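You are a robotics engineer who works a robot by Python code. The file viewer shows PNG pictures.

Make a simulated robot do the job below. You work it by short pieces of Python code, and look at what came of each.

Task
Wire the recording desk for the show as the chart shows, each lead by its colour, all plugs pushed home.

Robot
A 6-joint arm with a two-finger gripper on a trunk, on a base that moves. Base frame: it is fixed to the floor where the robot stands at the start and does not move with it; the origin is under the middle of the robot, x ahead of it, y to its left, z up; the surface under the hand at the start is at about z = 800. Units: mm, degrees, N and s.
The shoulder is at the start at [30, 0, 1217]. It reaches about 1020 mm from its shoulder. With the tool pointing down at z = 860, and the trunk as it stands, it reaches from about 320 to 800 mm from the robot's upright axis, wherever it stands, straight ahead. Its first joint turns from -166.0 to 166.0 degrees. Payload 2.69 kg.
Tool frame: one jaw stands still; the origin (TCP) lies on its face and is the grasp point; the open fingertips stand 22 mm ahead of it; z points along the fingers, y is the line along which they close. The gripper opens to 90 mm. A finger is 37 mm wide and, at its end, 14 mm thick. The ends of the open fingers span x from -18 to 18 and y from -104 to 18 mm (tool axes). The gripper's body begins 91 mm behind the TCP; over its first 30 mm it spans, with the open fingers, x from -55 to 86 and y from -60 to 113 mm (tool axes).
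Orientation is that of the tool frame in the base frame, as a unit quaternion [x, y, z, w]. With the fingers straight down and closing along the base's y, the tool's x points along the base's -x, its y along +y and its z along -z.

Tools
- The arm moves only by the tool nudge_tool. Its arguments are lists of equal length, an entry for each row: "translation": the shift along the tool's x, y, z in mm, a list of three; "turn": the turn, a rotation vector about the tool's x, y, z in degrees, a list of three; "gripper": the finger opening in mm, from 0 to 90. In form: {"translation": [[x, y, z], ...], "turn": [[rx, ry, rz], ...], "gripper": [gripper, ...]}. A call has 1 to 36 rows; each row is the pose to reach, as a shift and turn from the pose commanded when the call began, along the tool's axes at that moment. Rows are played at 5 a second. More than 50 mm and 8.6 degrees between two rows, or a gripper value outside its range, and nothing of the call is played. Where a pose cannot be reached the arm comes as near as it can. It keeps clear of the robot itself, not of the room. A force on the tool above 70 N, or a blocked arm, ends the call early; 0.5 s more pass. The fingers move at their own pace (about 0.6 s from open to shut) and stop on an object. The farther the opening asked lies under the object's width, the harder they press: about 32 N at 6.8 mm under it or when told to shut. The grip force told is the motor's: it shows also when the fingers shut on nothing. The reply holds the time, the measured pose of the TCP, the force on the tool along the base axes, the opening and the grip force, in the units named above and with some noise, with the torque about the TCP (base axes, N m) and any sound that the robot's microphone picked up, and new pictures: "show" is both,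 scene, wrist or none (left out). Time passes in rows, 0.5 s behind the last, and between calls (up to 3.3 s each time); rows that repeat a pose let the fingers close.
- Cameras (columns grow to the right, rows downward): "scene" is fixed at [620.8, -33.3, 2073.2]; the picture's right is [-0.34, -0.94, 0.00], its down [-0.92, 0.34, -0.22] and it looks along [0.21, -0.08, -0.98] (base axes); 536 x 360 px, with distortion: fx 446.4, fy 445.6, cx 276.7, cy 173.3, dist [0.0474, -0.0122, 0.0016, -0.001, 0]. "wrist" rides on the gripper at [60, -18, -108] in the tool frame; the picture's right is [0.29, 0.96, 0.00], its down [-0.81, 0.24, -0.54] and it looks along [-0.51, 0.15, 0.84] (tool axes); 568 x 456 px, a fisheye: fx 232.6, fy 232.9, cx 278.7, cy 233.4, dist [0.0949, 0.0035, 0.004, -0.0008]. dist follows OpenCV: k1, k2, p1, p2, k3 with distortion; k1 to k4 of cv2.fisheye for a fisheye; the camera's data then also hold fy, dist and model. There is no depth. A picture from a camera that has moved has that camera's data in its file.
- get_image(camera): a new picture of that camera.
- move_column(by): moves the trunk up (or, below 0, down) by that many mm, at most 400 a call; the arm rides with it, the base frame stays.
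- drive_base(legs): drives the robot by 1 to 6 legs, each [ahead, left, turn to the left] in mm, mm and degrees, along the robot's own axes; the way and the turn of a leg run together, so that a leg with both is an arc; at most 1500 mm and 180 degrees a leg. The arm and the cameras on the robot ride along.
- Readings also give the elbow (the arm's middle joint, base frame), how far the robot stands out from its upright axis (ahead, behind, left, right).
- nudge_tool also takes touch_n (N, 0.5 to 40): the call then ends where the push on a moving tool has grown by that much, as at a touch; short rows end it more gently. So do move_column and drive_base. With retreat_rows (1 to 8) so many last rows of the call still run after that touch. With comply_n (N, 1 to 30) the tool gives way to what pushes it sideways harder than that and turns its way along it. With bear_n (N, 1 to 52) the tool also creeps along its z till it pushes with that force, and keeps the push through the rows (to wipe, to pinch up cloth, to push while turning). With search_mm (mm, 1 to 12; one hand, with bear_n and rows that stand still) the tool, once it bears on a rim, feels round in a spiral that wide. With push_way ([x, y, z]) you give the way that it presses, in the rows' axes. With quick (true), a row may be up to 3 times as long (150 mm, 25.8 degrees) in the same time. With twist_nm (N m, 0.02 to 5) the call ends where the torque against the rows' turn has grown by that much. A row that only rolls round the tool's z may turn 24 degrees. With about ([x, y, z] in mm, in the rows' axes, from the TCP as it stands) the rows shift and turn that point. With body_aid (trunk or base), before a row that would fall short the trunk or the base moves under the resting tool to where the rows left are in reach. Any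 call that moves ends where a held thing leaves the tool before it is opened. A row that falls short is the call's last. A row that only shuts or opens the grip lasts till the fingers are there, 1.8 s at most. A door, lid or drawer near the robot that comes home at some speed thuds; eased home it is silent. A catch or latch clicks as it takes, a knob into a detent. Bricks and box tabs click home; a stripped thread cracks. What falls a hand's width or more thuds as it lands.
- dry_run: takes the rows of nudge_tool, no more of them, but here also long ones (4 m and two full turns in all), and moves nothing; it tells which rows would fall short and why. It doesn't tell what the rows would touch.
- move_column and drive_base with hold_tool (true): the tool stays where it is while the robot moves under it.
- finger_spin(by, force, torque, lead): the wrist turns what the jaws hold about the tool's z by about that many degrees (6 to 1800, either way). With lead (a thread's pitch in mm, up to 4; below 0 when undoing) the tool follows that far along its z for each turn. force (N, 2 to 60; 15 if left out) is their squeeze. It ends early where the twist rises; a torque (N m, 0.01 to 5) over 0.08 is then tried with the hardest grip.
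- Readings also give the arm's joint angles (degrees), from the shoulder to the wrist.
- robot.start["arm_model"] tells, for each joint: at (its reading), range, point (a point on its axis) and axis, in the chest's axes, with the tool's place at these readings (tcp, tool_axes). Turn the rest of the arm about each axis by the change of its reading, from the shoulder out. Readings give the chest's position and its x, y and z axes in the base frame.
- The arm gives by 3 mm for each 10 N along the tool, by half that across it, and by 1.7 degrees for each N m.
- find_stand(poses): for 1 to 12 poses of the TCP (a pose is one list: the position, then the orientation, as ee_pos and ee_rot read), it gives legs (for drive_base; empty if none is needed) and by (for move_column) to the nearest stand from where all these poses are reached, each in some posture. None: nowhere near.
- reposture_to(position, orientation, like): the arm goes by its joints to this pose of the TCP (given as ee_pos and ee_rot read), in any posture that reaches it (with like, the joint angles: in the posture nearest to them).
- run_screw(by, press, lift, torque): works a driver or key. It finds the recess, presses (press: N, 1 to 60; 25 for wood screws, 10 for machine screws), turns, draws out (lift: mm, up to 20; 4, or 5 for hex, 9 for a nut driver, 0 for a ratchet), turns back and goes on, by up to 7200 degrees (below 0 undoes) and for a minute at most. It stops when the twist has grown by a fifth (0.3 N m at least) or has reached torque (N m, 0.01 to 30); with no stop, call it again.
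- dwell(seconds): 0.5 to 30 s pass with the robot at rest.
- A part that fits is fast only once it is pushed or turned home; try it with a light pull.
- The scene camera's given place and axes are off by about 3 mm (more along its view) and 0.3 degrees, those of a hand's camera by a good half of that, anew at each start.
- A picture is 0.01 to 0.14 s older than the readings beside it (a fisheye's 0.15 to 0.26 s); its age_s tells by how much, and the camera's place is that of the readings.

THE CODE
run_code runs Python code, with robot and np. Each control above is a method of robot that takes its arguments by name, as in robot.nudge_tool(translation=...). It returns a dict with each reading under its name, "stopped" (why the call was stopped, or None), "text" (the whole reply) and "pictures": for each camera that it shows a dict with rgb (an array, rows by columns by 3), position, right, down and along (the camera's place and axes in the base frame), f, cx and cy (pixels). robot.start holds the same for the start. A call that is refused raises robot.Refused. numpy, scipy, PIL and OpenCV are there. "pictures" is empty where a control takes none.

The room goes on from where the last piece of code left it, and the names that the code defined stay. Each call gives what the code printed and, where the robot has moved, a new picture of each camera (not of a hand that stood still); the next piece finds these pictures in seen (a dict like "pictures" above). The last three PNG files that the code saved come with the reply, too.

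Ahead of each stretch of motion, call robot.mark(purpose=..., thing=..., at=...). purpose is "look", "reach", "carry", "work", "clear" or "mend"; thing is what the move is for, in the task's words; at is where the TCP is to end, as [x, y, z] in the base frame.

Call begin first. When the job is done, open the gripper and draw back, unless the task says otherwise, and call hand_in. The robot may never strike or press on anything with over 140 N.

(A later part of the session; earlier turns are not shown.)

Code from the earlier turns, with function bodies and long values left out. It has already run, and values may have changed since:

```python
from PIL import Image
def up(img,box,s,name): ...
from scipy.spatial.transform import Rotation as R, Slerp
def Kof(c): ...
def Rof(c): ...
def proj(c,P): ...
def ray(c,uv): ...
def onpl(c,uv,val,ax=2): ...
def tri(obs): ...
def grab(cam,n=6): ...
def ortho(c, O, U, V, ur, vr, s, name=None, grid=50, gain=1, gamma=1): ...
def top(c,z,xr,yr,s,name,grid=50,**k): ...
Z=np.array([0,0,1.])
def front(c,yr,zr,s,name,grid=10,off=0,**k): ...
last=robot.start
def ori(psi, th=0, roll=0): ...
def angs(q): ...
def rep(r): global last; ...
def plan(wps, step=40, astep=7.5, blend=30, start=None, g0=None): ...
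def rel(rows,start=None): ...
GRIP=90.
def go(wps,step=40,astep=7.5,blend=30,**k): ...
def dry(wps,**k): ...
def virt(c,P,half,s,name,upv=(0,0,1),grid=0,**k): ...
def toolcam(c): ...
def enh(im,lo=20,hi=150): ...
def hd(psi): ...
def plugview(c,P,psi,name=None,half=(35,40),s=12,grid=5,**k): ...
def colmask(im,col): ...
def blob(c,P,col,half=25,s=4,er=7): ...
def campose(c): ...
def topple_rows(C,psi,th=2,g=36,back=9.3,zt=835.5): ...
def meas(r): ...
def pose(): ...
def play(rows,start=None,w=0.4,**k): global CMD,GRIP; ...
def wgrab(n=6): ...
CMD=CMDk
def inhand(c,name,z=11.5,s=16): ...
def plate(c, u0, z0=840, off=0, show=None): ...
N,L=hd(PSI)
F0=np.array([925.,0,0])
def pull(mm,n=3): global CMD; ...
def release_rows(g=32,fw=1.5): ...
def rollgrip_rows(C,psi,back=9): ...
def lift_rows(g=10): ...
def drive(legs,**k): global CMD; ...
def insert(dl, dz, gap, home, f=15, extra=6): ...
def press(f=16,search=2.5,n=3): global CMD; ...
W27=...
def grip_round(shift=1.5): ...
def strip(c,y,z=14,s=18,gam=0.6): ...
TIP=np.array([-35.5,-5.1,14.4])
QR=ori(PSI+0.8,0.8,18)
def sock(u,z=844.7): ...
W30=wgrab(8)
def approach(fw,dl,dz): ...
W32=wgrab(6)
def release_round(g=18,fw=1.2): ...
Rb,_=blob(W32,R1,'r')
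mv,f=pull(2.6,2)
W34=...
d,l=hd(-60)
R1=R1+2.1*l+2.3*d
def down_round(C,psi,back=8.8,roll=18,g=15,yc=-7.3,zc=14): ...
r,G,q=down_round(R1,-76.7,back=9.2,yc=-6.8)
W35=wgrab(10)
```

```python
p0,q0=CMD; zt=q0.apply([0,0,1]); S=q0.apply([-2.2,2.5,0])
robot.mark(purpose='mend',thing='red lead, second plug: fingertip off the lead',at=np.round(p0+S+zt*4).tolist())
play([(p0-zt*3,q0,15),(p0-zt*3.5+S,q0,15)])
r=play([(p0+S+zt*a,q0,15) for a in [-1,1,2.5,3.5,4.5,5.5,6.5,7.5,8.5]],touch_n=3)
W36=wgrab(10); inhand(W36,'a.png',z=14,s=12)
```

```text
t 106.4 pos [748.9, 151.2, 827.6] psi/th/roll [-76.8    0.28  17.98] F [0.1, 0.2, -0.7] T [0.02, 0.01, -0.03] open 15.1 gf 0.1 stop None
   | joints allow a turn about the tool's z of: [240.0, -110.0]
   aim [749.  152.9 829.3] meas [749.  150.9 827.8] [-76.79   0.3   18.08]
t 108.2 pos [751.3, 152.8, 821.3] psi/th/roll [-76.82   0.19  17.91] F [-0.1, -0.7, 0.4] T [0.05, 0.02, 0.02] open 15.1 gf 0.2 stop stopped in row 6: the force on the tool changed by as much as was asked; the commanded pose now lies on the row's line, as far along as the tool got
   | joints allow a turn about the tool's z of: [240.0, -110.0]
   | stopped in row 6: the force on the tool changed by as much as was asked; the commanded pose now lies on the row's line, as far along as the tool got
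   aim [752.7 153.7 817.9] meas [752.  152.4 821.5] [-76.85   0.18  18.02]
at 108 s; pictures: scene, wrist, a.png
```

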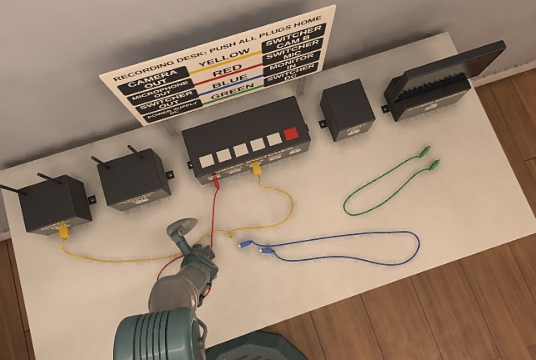

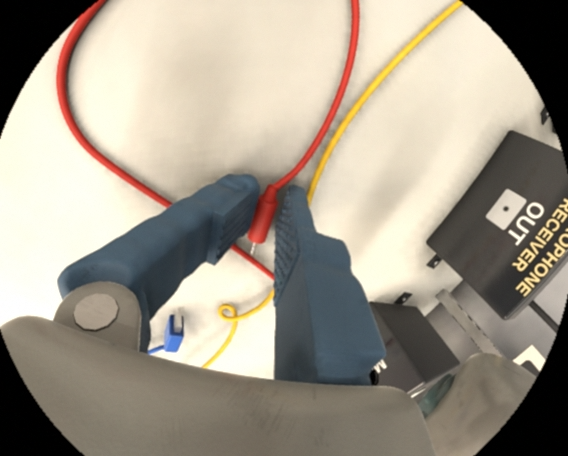

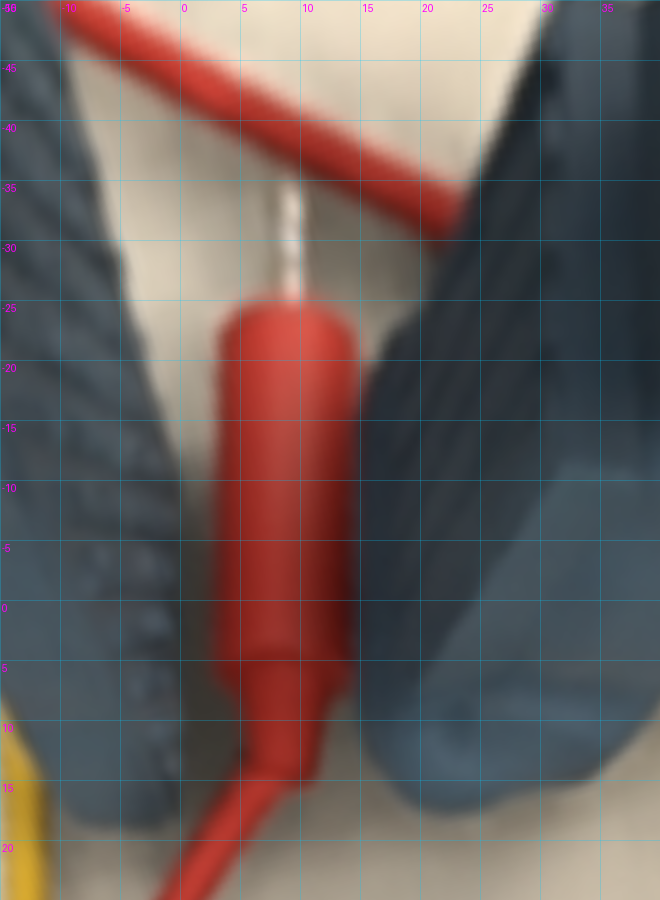

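```python
o=[(c,plate(c,252,844.5)[1]) for c in (W27,W34,W36,W30)]; PM,res=tri(o); print(PM,res)
T=sock((PM-F0)@L,845.4)-N*7-QR.apply(TIP)
robot.mark(purpose='carry',thing='red plug to microphone OUT',at=np.round(T).tolist())
rows=grip_round()
rows+=plan([([775,170,880],ori(-55,0,18),0),(T-N*28+Z*8,QR,0),(T,QR,0)],step=32,blend=15,start=rows[-1][:2],g0=0)
r=play(rows)
W37=wgrab(10)
front(W37,(170,330),(800,915),8,'a.png',grid=10)
inhand(W37,'b.png',z=14.4,s=14)
P,uv=plate(W37,252,844.5); print(P,CMD[0]+CMD[1].apply(TIP))
```

```text
hole u,z 250.28 845.96 size 4.3 4.3
hole u,z 249.97 845.1 size 4.5 4.3
hole u,z 250.32 844.92 size 4.5 4.5
hole u,z 249.16 845.5 size 4.1 2.9
[931.39344135 250.24953925 845.11562018] [array([-0.5, -0.3]), array([ 0.3, -0. ]), array([0.2, 0.3]), array([0.1, 0.1])]
t 112.9 pos [886.2, 251.2, 860.2] psi/th/roll [-0.68  0.82 17.95] F [-0.1, 0.4, -0.2] T [-0.01, 0.02, 0.01] open 7.4 gf 32.4 stop None
   | joints allow a turn about the tool's z of: [190.0, -150.0]
   aim [888.2 251.3 860.2] meas [887.3 251.6 860.2] [-0.73  0.82 18.02]
hole u,z 249.67 846.53 size 4.4 4.2
[930.88206511 249.59639723 846.52625169] [923.19294008 250.52891062 845.39826384]
at 113 s; pictures: scene, wrist, a.png, b.png
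```

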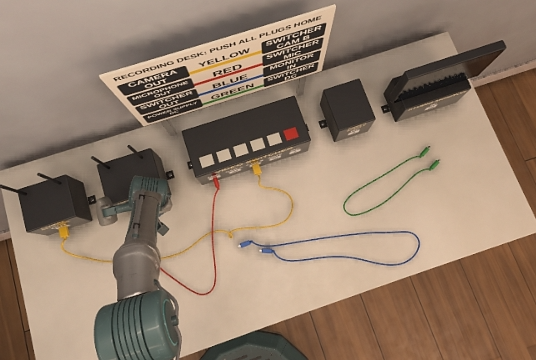

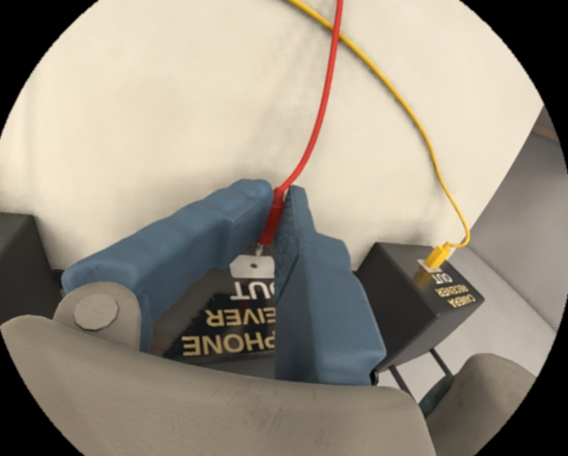

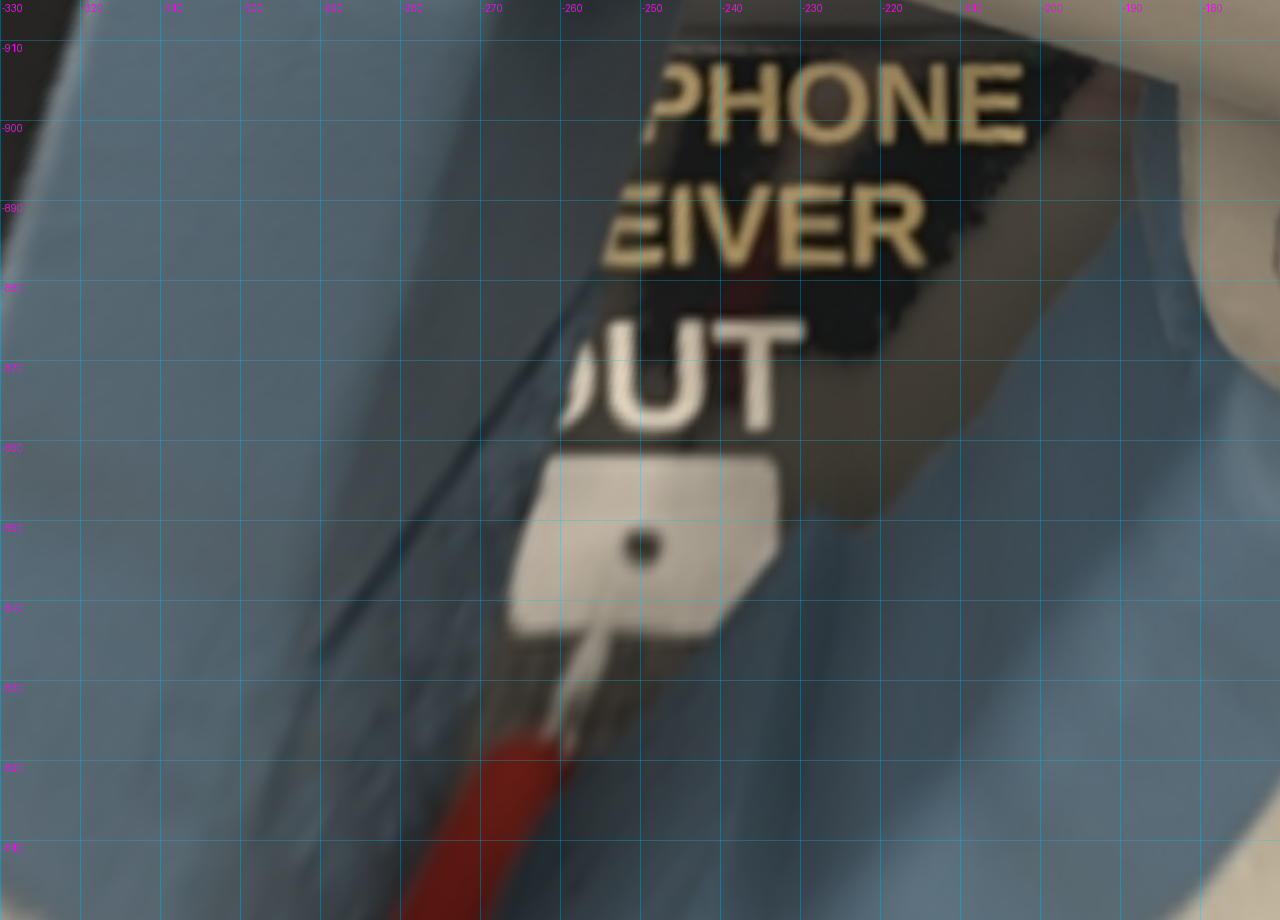

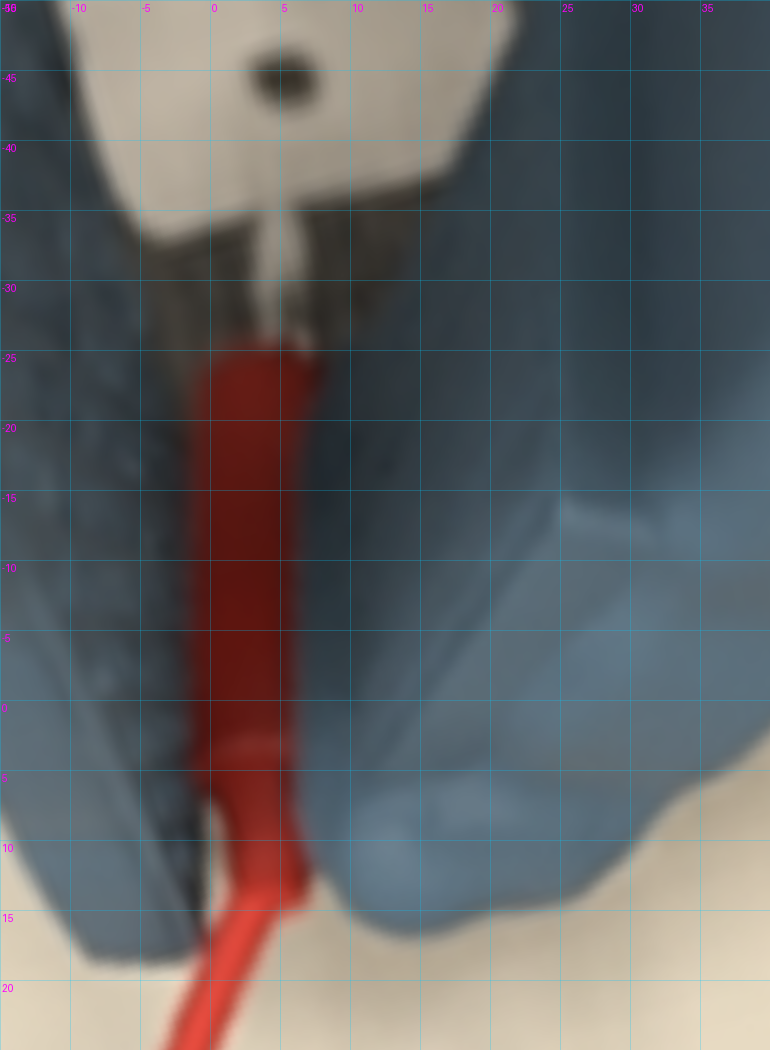

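```python
robot.mark(purpose='work',thing='red plug into microphone OUT',at=[910,251,861])
approach(6,-0.5,0.8)
r=press(15,2.5)
W38=wgrab(6); inhand(W38,'b.png',z=14.4,s=14)
S8=grab('scene',10); top(S8,810,(480,960),(-700,200),1.8,'a.png')
```

```text
t 113.8 pos [893.5, 251.9, 861.1] psi/th/roll [-0.68  0.82 17.95] F [0.2, 0.5, -0.4] T [0.01, 0.01, 0.05] open 7.4 gf 31.8 stop None
   | joints allow a turn about the tool's z of: [190.0, -150.0]
   aim [893.5 250.9 861. ] meas [893.7 251.9 861.2] [-0.71  0.85 18.05]
t 119.0 pos [910.4, 250.4, 860.4] psi/th/roll [-1.33 -1.03 18.29] F [-3.0, -0.1, 0.9] T [-0.05, -0.06, -0.06] open 7.0 gf 31.6 stop stopped in row 3: it sank and bears again, or is held from two sides; the commanded pose is now the measured one
   | mean force: [-6.3, 0.72, 0.11]
   | joints allow a turn about the tool's z of: [190.0, -150.0]
   | the tool went since the first touch: [6.6, -0.2, 0.5]
   | heard: snap
   | stopped in row 3: it sank and bears again, or is held from two sides; the commanded pose is now the measured one
   went [17.9 -0.2 -0.8]
at 119 s; pictures: scene, wrist, b.png, a.png
```

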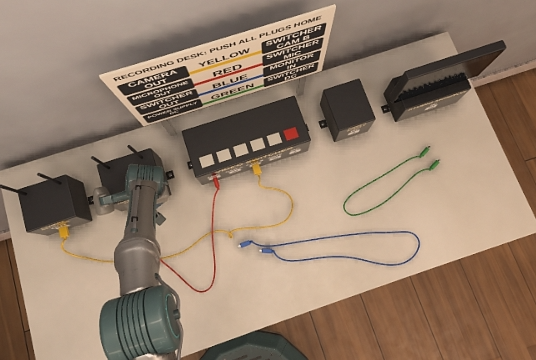

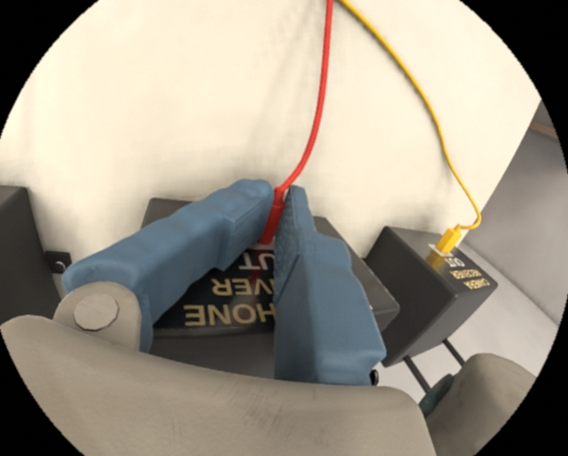

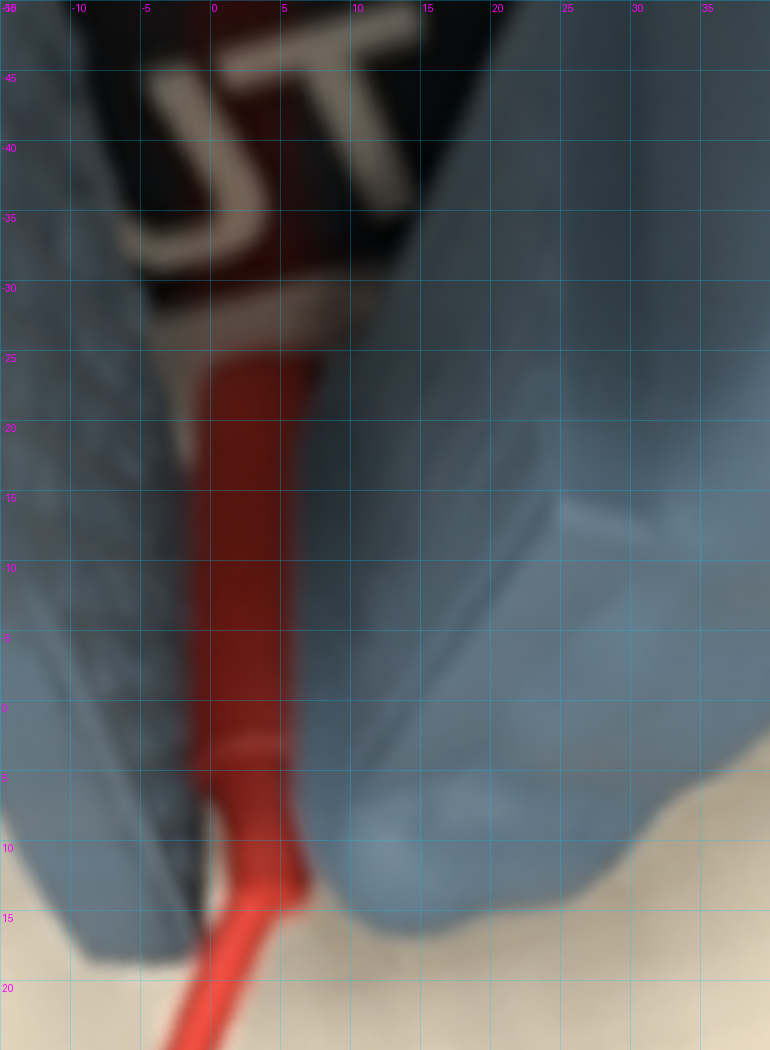

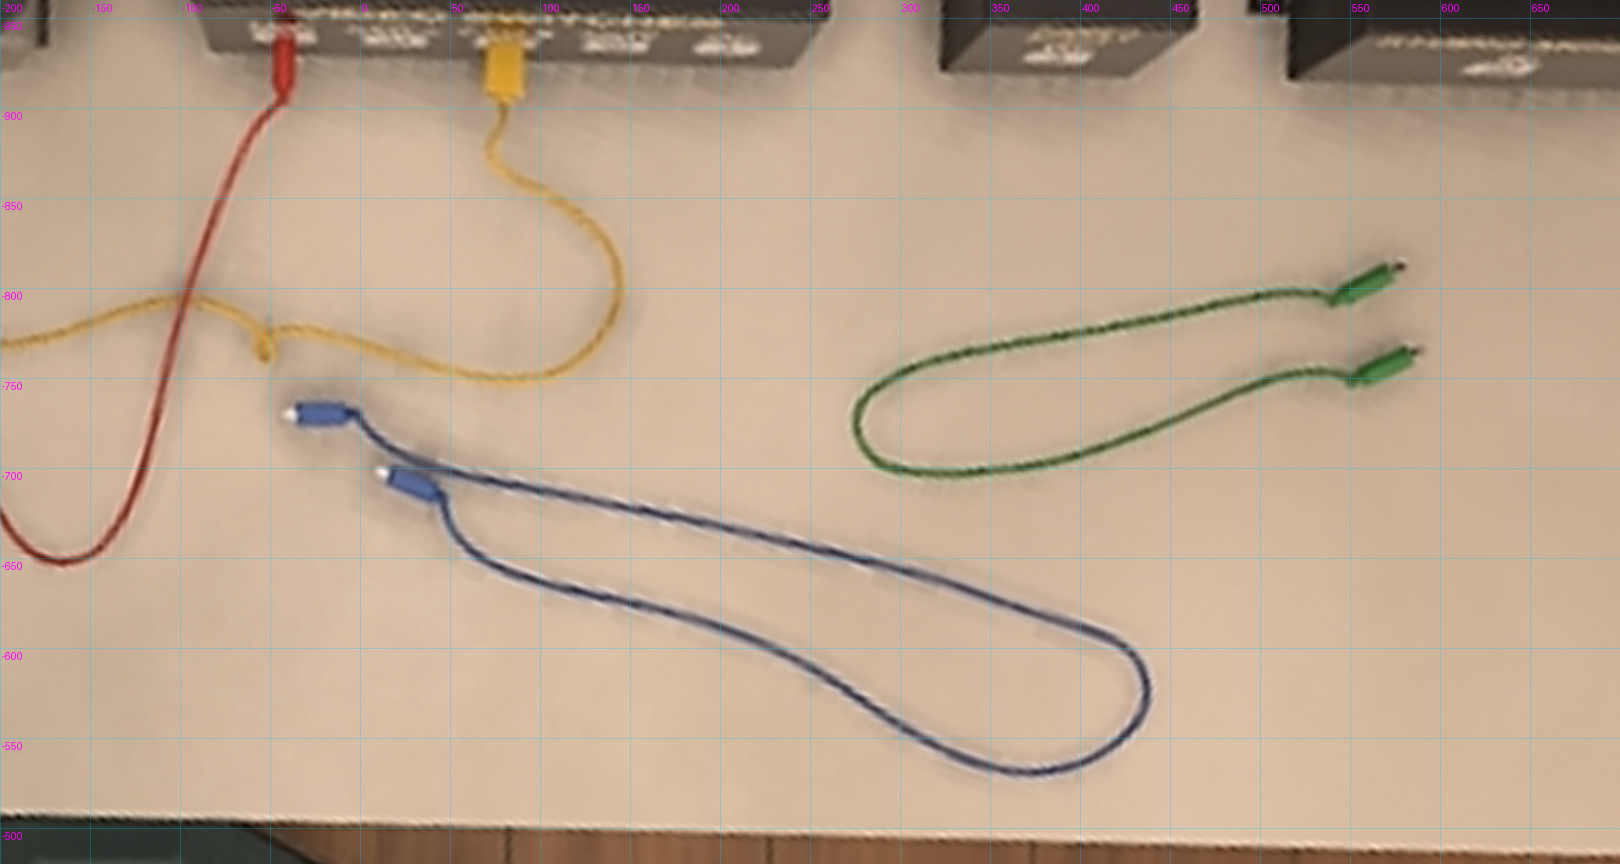

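```python
mv,f=pull(2.4,2)
if mv<0.6 and f>1.5:
    rows=release_round()
    rows+=plan([([820,215,965],ori(-15,0,18),16)],start=rows[-1][:2],g0=18)
    robot.mark(purpose='clear',thing='red plug in microphone OUT',at=np.round(rows[-1][0]).tolist())
    play(rows); W39=wgrab(4); virt(W39,[917,250,845],(60,45),8,'b.png')
    G1=blob(S8,[805,-558,806],'g')[0]+[-2,-2,0]; G2=blob(S8,[757,-570,806],'g')[0]+[-2,-2,0]; print(G1,G2)
    q=ori(-63,0,18); T=G1-q.apply([-8.5,-8.5,42])
    robot.mark(purpose='reach',thing='green lead, first plug',at=np.round(T).tolist())
    drive([[-3,-590,0]])
    W40=wgrab(6); front(W40,(-720,-100),(780,920),2.8,'c.png')
    go([(G1-q.apply([-8.5,-8.5,80]),q,15),(T,q,15)],step=35)
    W41=wgrab(8)
    plugview(W41,G1,-63,'a.png',half=(55,40),s=12)
```

```text
t 119.7 pos [910.4, 250.4, 860.3] psi/th/roll [-1.03 -0.63 18.18] F [3.6, 0.2, 0.5] T [0.01, -0.16, 0.03] open 7.0 gf 31.9 stop None
   | joints allow a turn about the tool's z of: [190.0, -150.0]
   moved back 1.25 pull 3.6
at 120 s; pictures: scene, wrist
```

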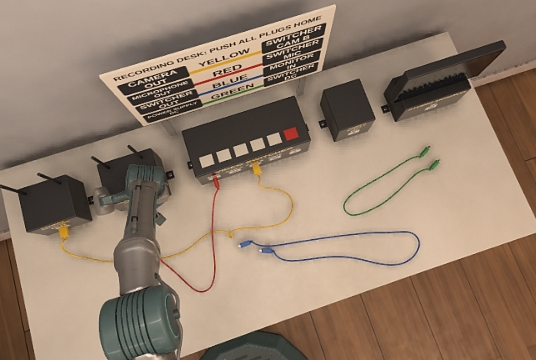

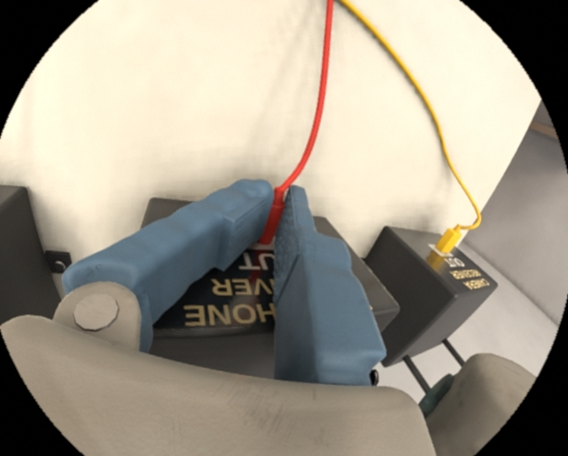

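```python
Wc=wgrab(6); Image.fromarray(enh(np.hstack([inhand(c,None,z=14.4,s=10) for c in (W32,W38,Wc)]),0,150)).save('a.png')
```

```text
at 120 s; pictures: a.png
```

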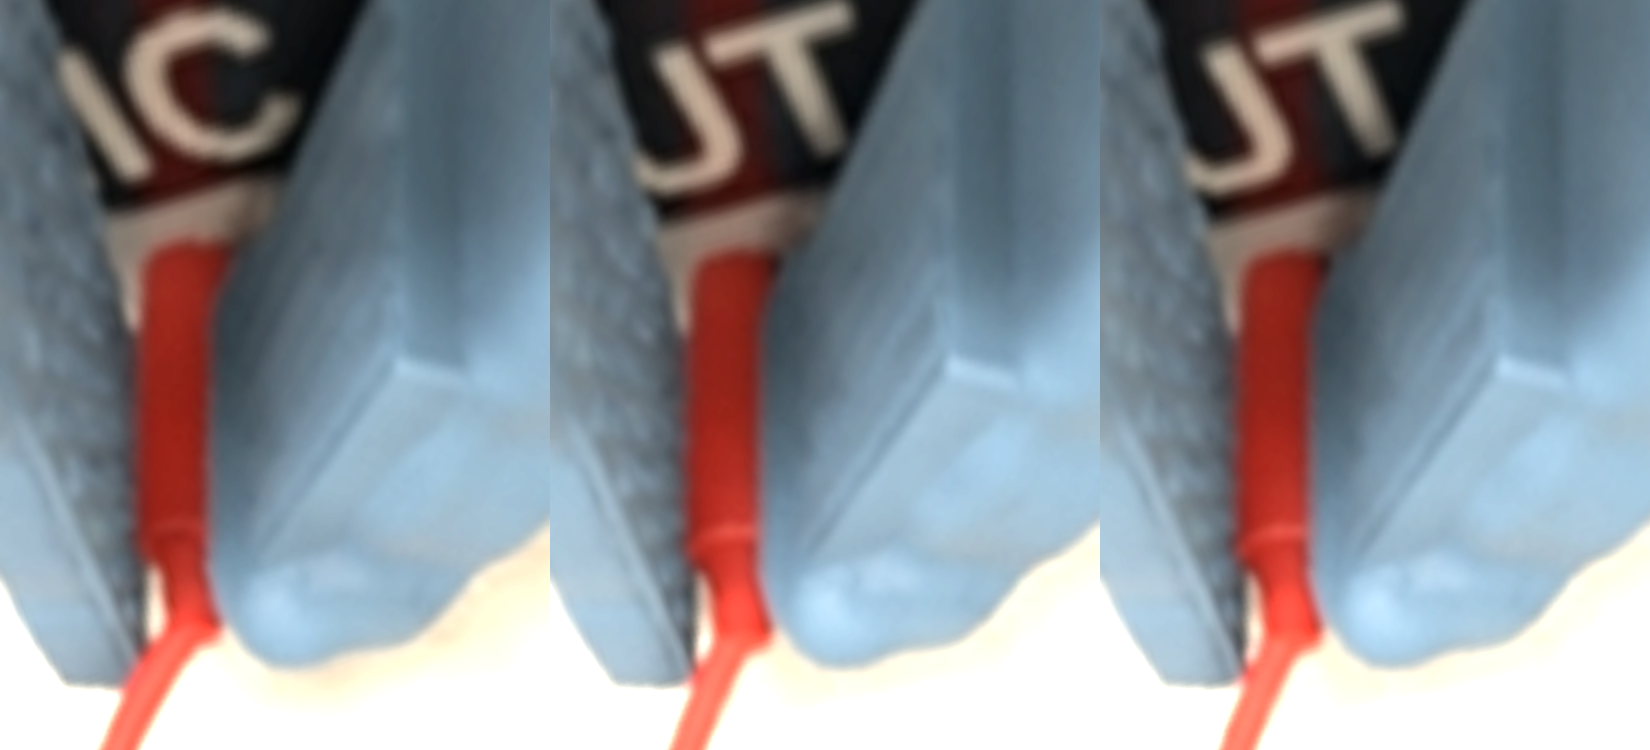

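```python
def pull(mm,n=2):
    global CMD
    q=CMD[1]; t=q.inv().apply(-N*mm); a=np.array(last['ee_pos'])
    r=rep(robot.nudge_tool(translation=[(t*0.6).tolist()]+[t.tolist()]*(n-1),turn=[[0,0,0]]*n,gripper=[GRIP]*n))
    b=np.array(r['ee_pos']); f=np.array(r['wrist_force'])@N; print('   moved back',round((a-b)@N,2),'pull',round(f,1))
    CMD=(meas(r)[0]-N*f*0.3,q); return (a-b)@N,f
rows=release_round()
rows+=plan([([820,215,965],ori(-15,0,18),16)],start=rows[-1][:2],g0=18)
robot.mark(purpose='clear',thing='red plug in microphone OUT',at=np.round(rows[-1][0]).tolist())
play(rows); W39=wgrab(6); virt(W39,[917,250,845],(60,45),8,'b.png')
G1=blob(S8,[805,-558,806],'g')[0]+[-2,-2,0]; G2=blob(S8,[757,-570,806],'g')[0]+[-2,-2,0]; print(G1,G2)
q=ori(-63,0,18); T=G1-q.apply([-8.5,-8.5,42])
robot.mark(purpose='reach',thing='green lead, first plug',at=np.round(T).tolist())
drive([[-6,-575,0]])
W40=wgrab(6); front(W40,(-720,-100),(780,920),2.8,'c.png')
go([(G1-q.apply([-8.5,-8.5,80]),q,15),(T,q,15)],step=35)
W41=wgrab(8)
plugview(W41,G1,-63,'a.png',half=(55,40),s=12)
```

```text
t 122.0 pos [820.0, 214.8, 966.8] psi/th/roll [-14.75   0.22  18.02] F [0.8, 0.4, -0.2] T [-0.04, -0.05, 0.0] open 15.1 gf 0.1 stop None
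   | joints allow a turn about the tool's z of: [180.0, -150.0]
   aim [820. 215. 965.] meas [819.8 215.4 966.1] [-14.73   0.23  18.05]
[ 800.22480267 -561.19616474  806.        ] [ 754.63200075 -571.74985857  806.        ]
t 125.3 pos [815.8, -355.5, 965.7] psi/th/roll [-14.2   -0.02  17.86] F [-0.5, -0.8, 0.8] T [-0.02, -0.01, 0.0] open 15.1 gf 0.1 stop None
   base [187.7, -354.1, 0.4]
t 127.7 pos [791.6, -557.3, 848.0] psi/th/roll [-6.300e+01 -1.000e-02  1.808e+01] F [0.6, -0.3, 0.1] T [-0.01, 0.04, -0.02] open 15.1 gf 0.0 stop None
   | joints allow a turn about the tool's z of: [180.0, -170.0]
   aim [ 792.  -555.8  848.6] meas [ 791.7 -557.3  848.3] [-6.308e+01 -2.000e-02  1.814e+01]
at 128 s; pictures: scene, wrist, b.png, c.png, a.png
```

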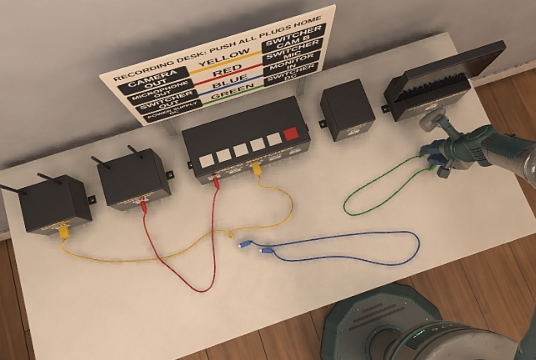

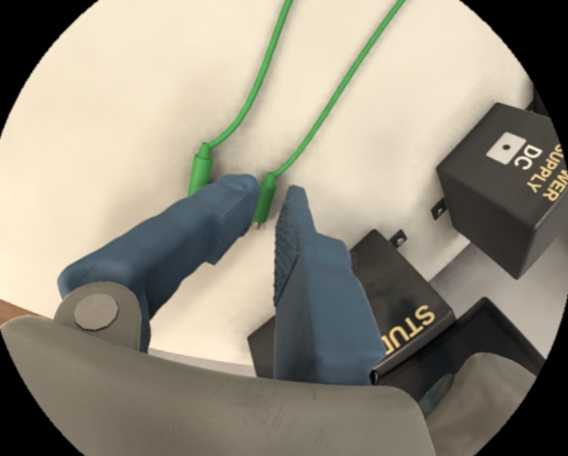

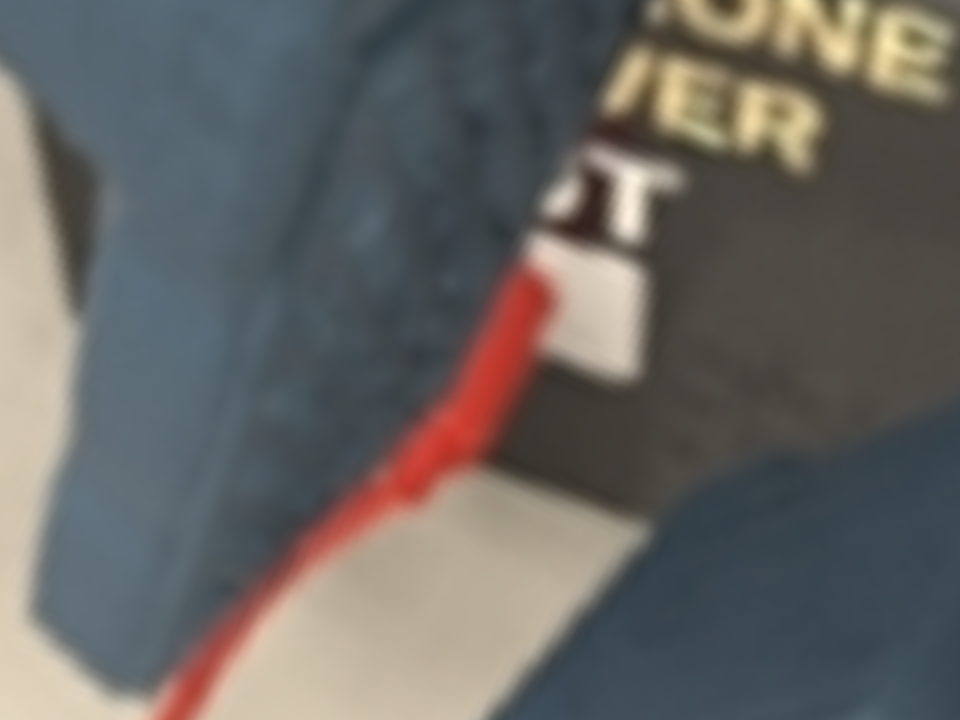

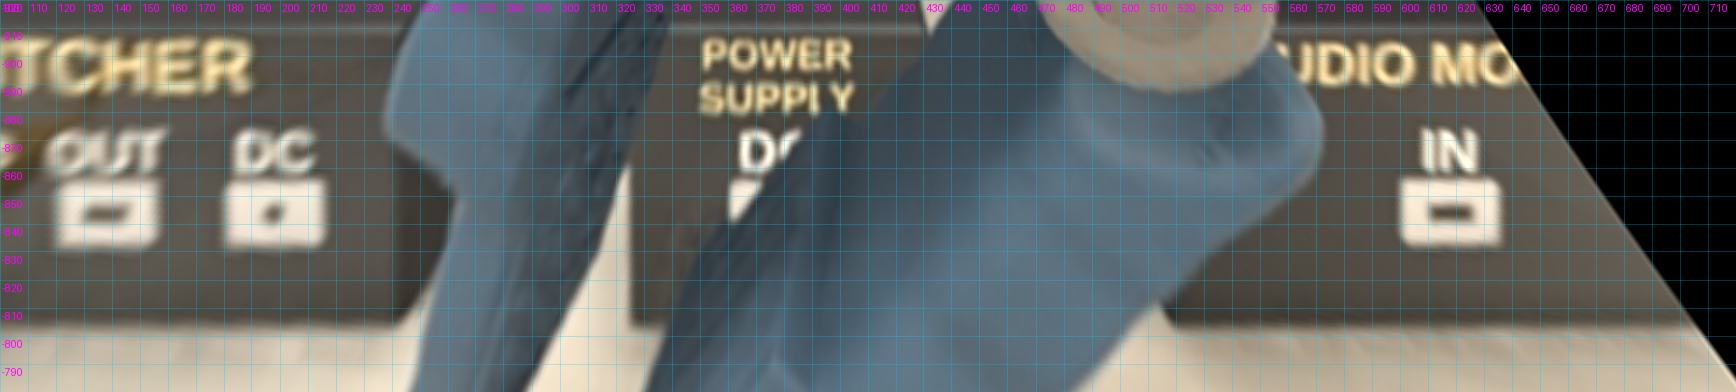

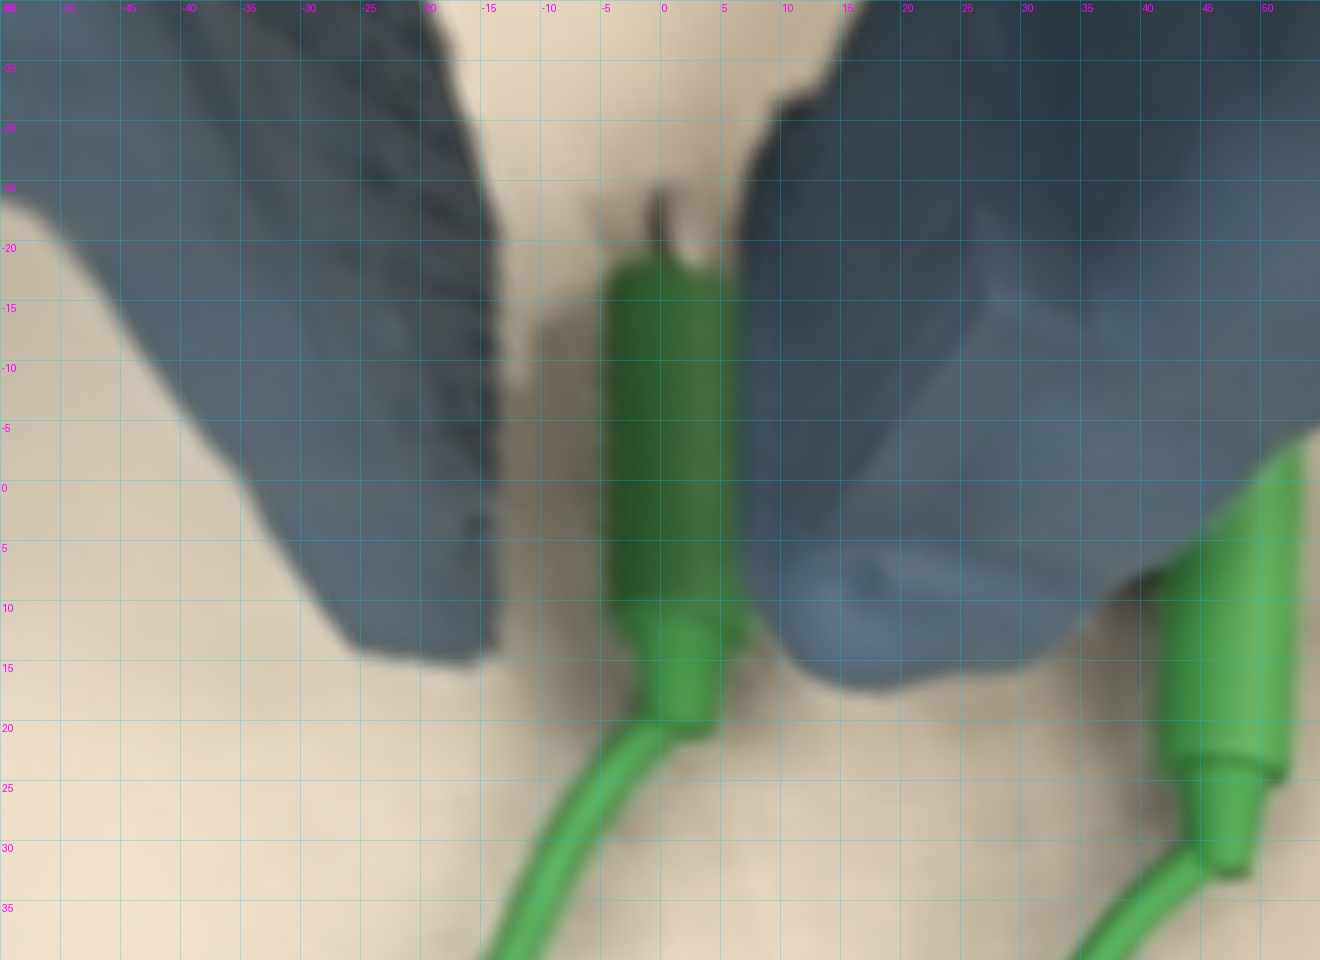

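```python
d,l=hd(-63); G2=G1-47.6*l-10.3*d-Z*0.5; G1=G1-1.6*l+1.4*d-Z*0.5
robot.mark(purpose='reach',thing='green lead, first plug',at=np.round(G1-ori(-62.7,0,18).apply([-8.3,-8,14])).tolist())
r,G,q=down_round(G1,-62.7,back=8.3,yc=-8); print(G)
W42=wgrab(10); inhand(W42,'a.png',z=14,s=12)
```

```text
t 130.6 pos [798.7, -554.1, 821.0] psi/th/roll [-62.72  -0.26  17.89] F [-1.5, 0.8, 1.2] T [-0.01, 0.04, -0.05] open 15.1 gf 0.1 stop stopped in row 12: the force on the tool changed by as much as was asked; the commanded pose now lies on the row's line, as far along as the tool got
   | joints allow a turn about the tool's z of: [180.0, -160.0]
   | stopped in row 12: the force on the tool changed by as much as was asked; the commanded pose now lies on the row's line, as far along as the tool got
   aim [ 799.8 -553.7  817. ] meas [ 799.3 -554.2  821.3] [-62.62  -0.13  17.98]
[ 798.54461974 -554.28904956  821.28692718]
at 131 s; pictures: scene, wrist, a.png
```

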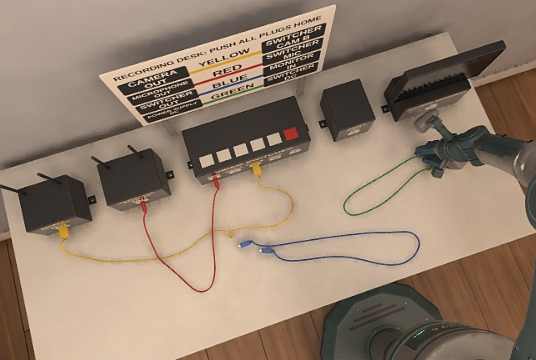

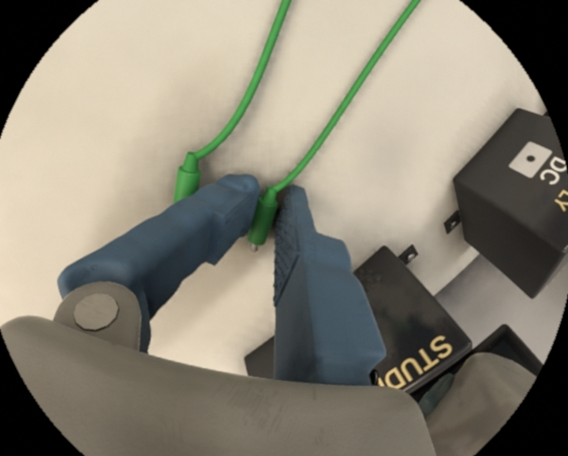

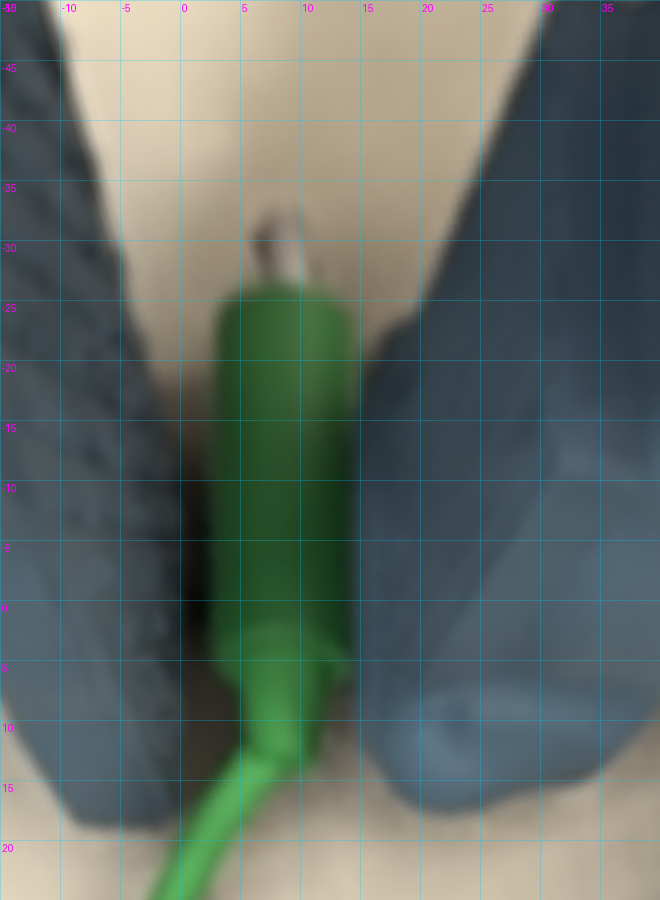

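```python
TIPG=np.array([-31.7,-5.0,14.4])
T=sock(-198.9,844.8)-N*8-QR.apply(TIPG)
robot.mark(purpose='carry',thing='green plug to switcher DC',at=np.round(T).tolist())
rows=grip_round()
rows+=plan([([815,-510,885],ori(-40,0,18),0),([845,-330,895],ori(-5,0,18),0),(T-N*25+Z*8,QR,0),(T,QR,0)],step=36,blend=20,start=rows[-1][:2],g0=0)
r=play(rows)
W43=wgrab(10)
front(W43,(-420,-120),(800,915),5,'a.png',grid=10)
inhand(W43,'b.png',z=14.4,s=14)
P,uv=plate(W43,-199,844.5); print(P,CMD[0]+CMD[1].apply(TIPG))
```

```text
t 134.8 pos [880.3, -195.8, 857.5] psi/th/roll [-0.82  0.68 17.72] F [-0.2, 0.3, -1.2] T [0.02, -0.01, -0.03] open 6.9 gf 32.1 stop None
   | joints allow a turn about the tool's z of: [180.0, -160.0]
   aim [ 880.4 -197.9  859.6] meas [ 880.2 -194.8  857.9] [-0.77  0.72 17.76]
hole u,z -197.92 842.92 size 6.7 6.5
[ 920.33708516 -197.86362844  842.92179715] [ 912.15853762 -196.44105666  843.46720138]
at 136 s; pictures: scene, wrist, a.png, b.png
```

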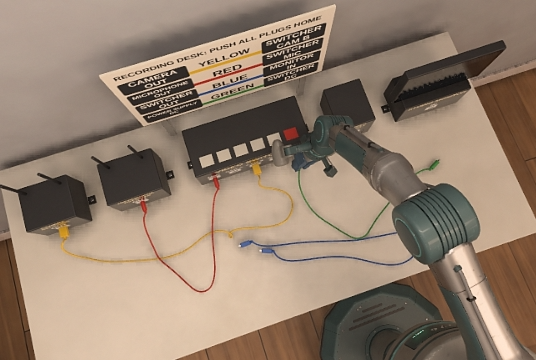

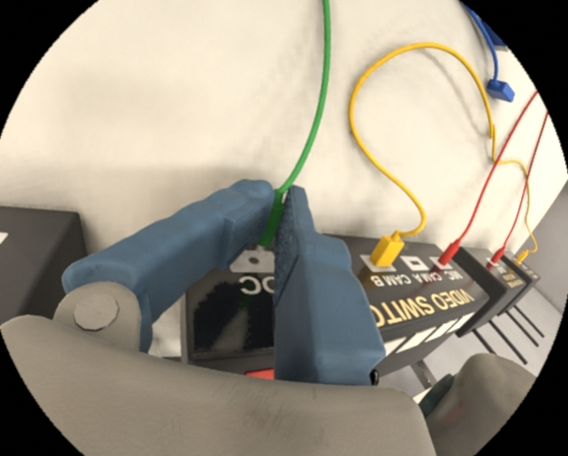

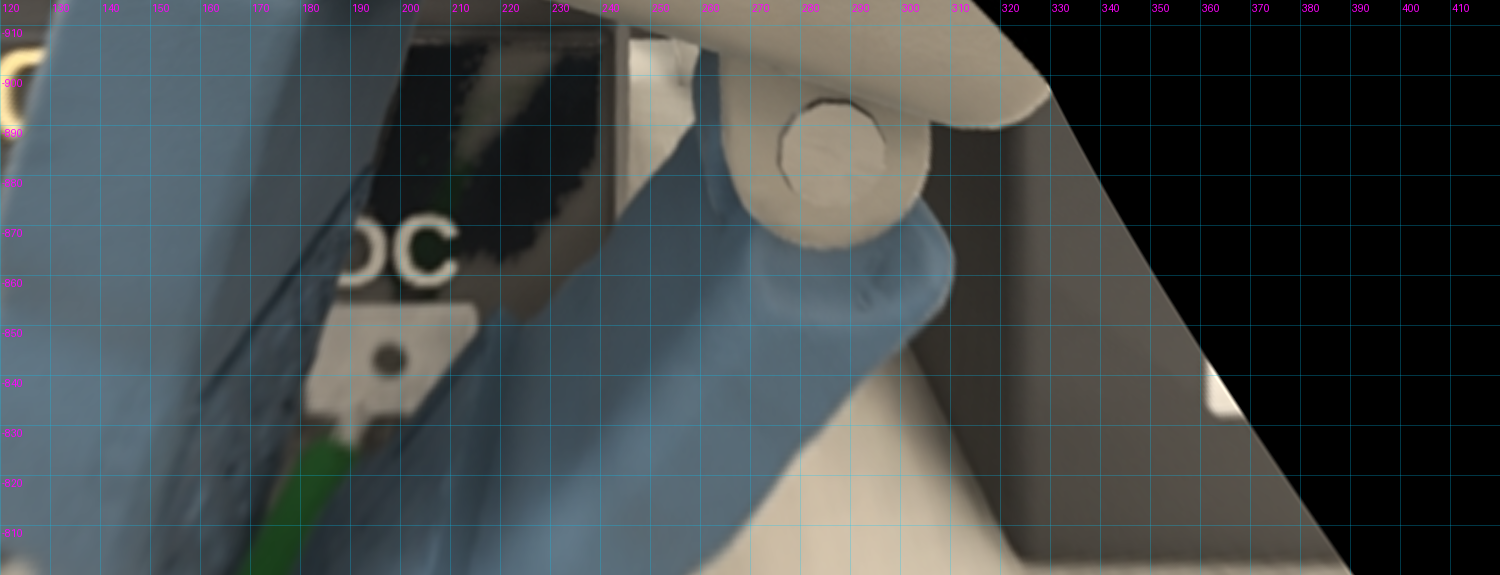

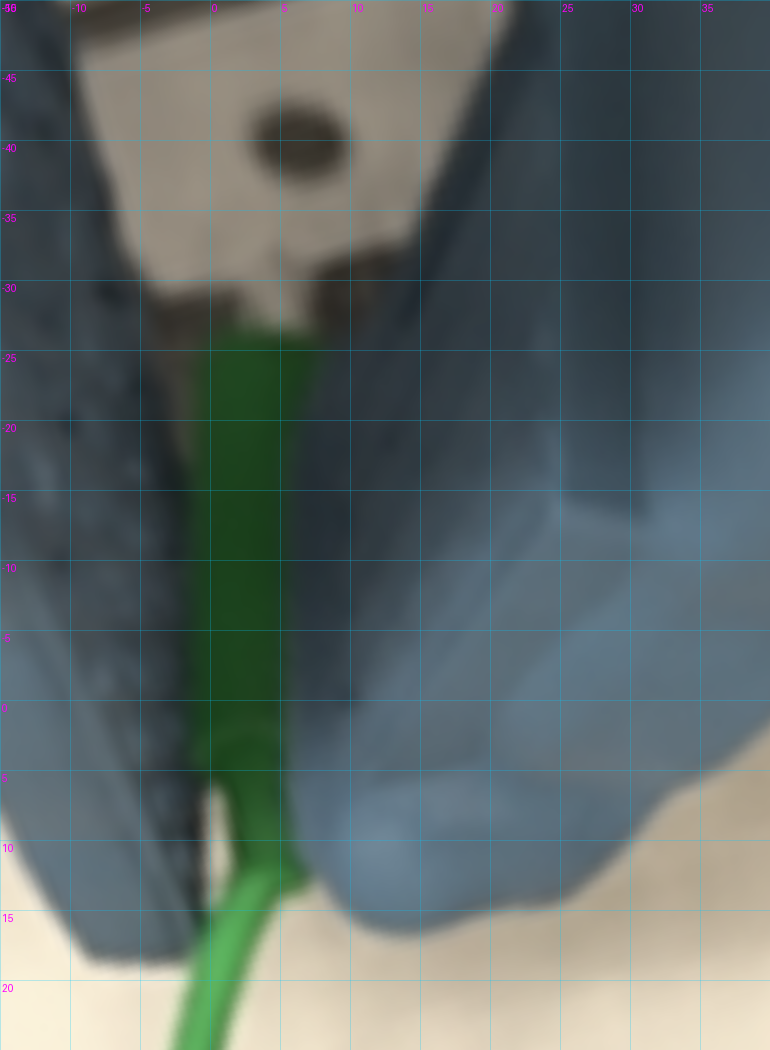

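```python
robot.mark(purpose='work',thing='green plug into switcher DC',at=[897,-198,859])
approach(4.5,-2.0,0.6)
W44=wgrab(6); inhand(W44,'c.png',z=14.4,s=10)
r=press(15,2.5)
W45=wgrab(6); inhand(W45,'b.png',z=14.4,s=14)
S9=grab('scene',10); top(S9,806,(480,960),(-700,200),1.8,'a.png')
```

```text
t 136.6 pos [885.3, -198.2, 858.0] psi/th/roll [-0.82  0.68 17.72] F [-1.2, 0.0, 0.2] T [-0.02, 0.0, 0.02] open 6.9 gf 32.5 stop None
   | joints allow a turn about the tool's z of: [180.0, -160.0]
   aim [ 884.7 -197.7  858.9] meas [ 885.6 -197.9  858.8] [-0.83  0.76 17.8 ]
t 142.9 pos [896.6, -198.6, 860.0] psi/th/roll [-1.14 -0.64 17.6 ] F [-4.6, 1.1, 2.8] T [0.02, -0.04, -0.01] open 6.9 gf 32.2 stop stopped in row 3: it sank and bears again, or is held from two sides; the commanded pose is now the measured one
   | mean force: [-6.8, 0.42, 1.61]
   | joints allow a turn about the tool's z of: [180.0, -160.0]
   | the tool went since the first touch: [7.0, -0.2, 0.5]
   | heard: snap
   | stopped in row 3: it sank and bears again, or is held from two sides; the commanded pose is now the measured one
   went [11.7 -0.   1.2]
at 143 s; pictures: scene, wrist, c.png, b.png, a.png
```

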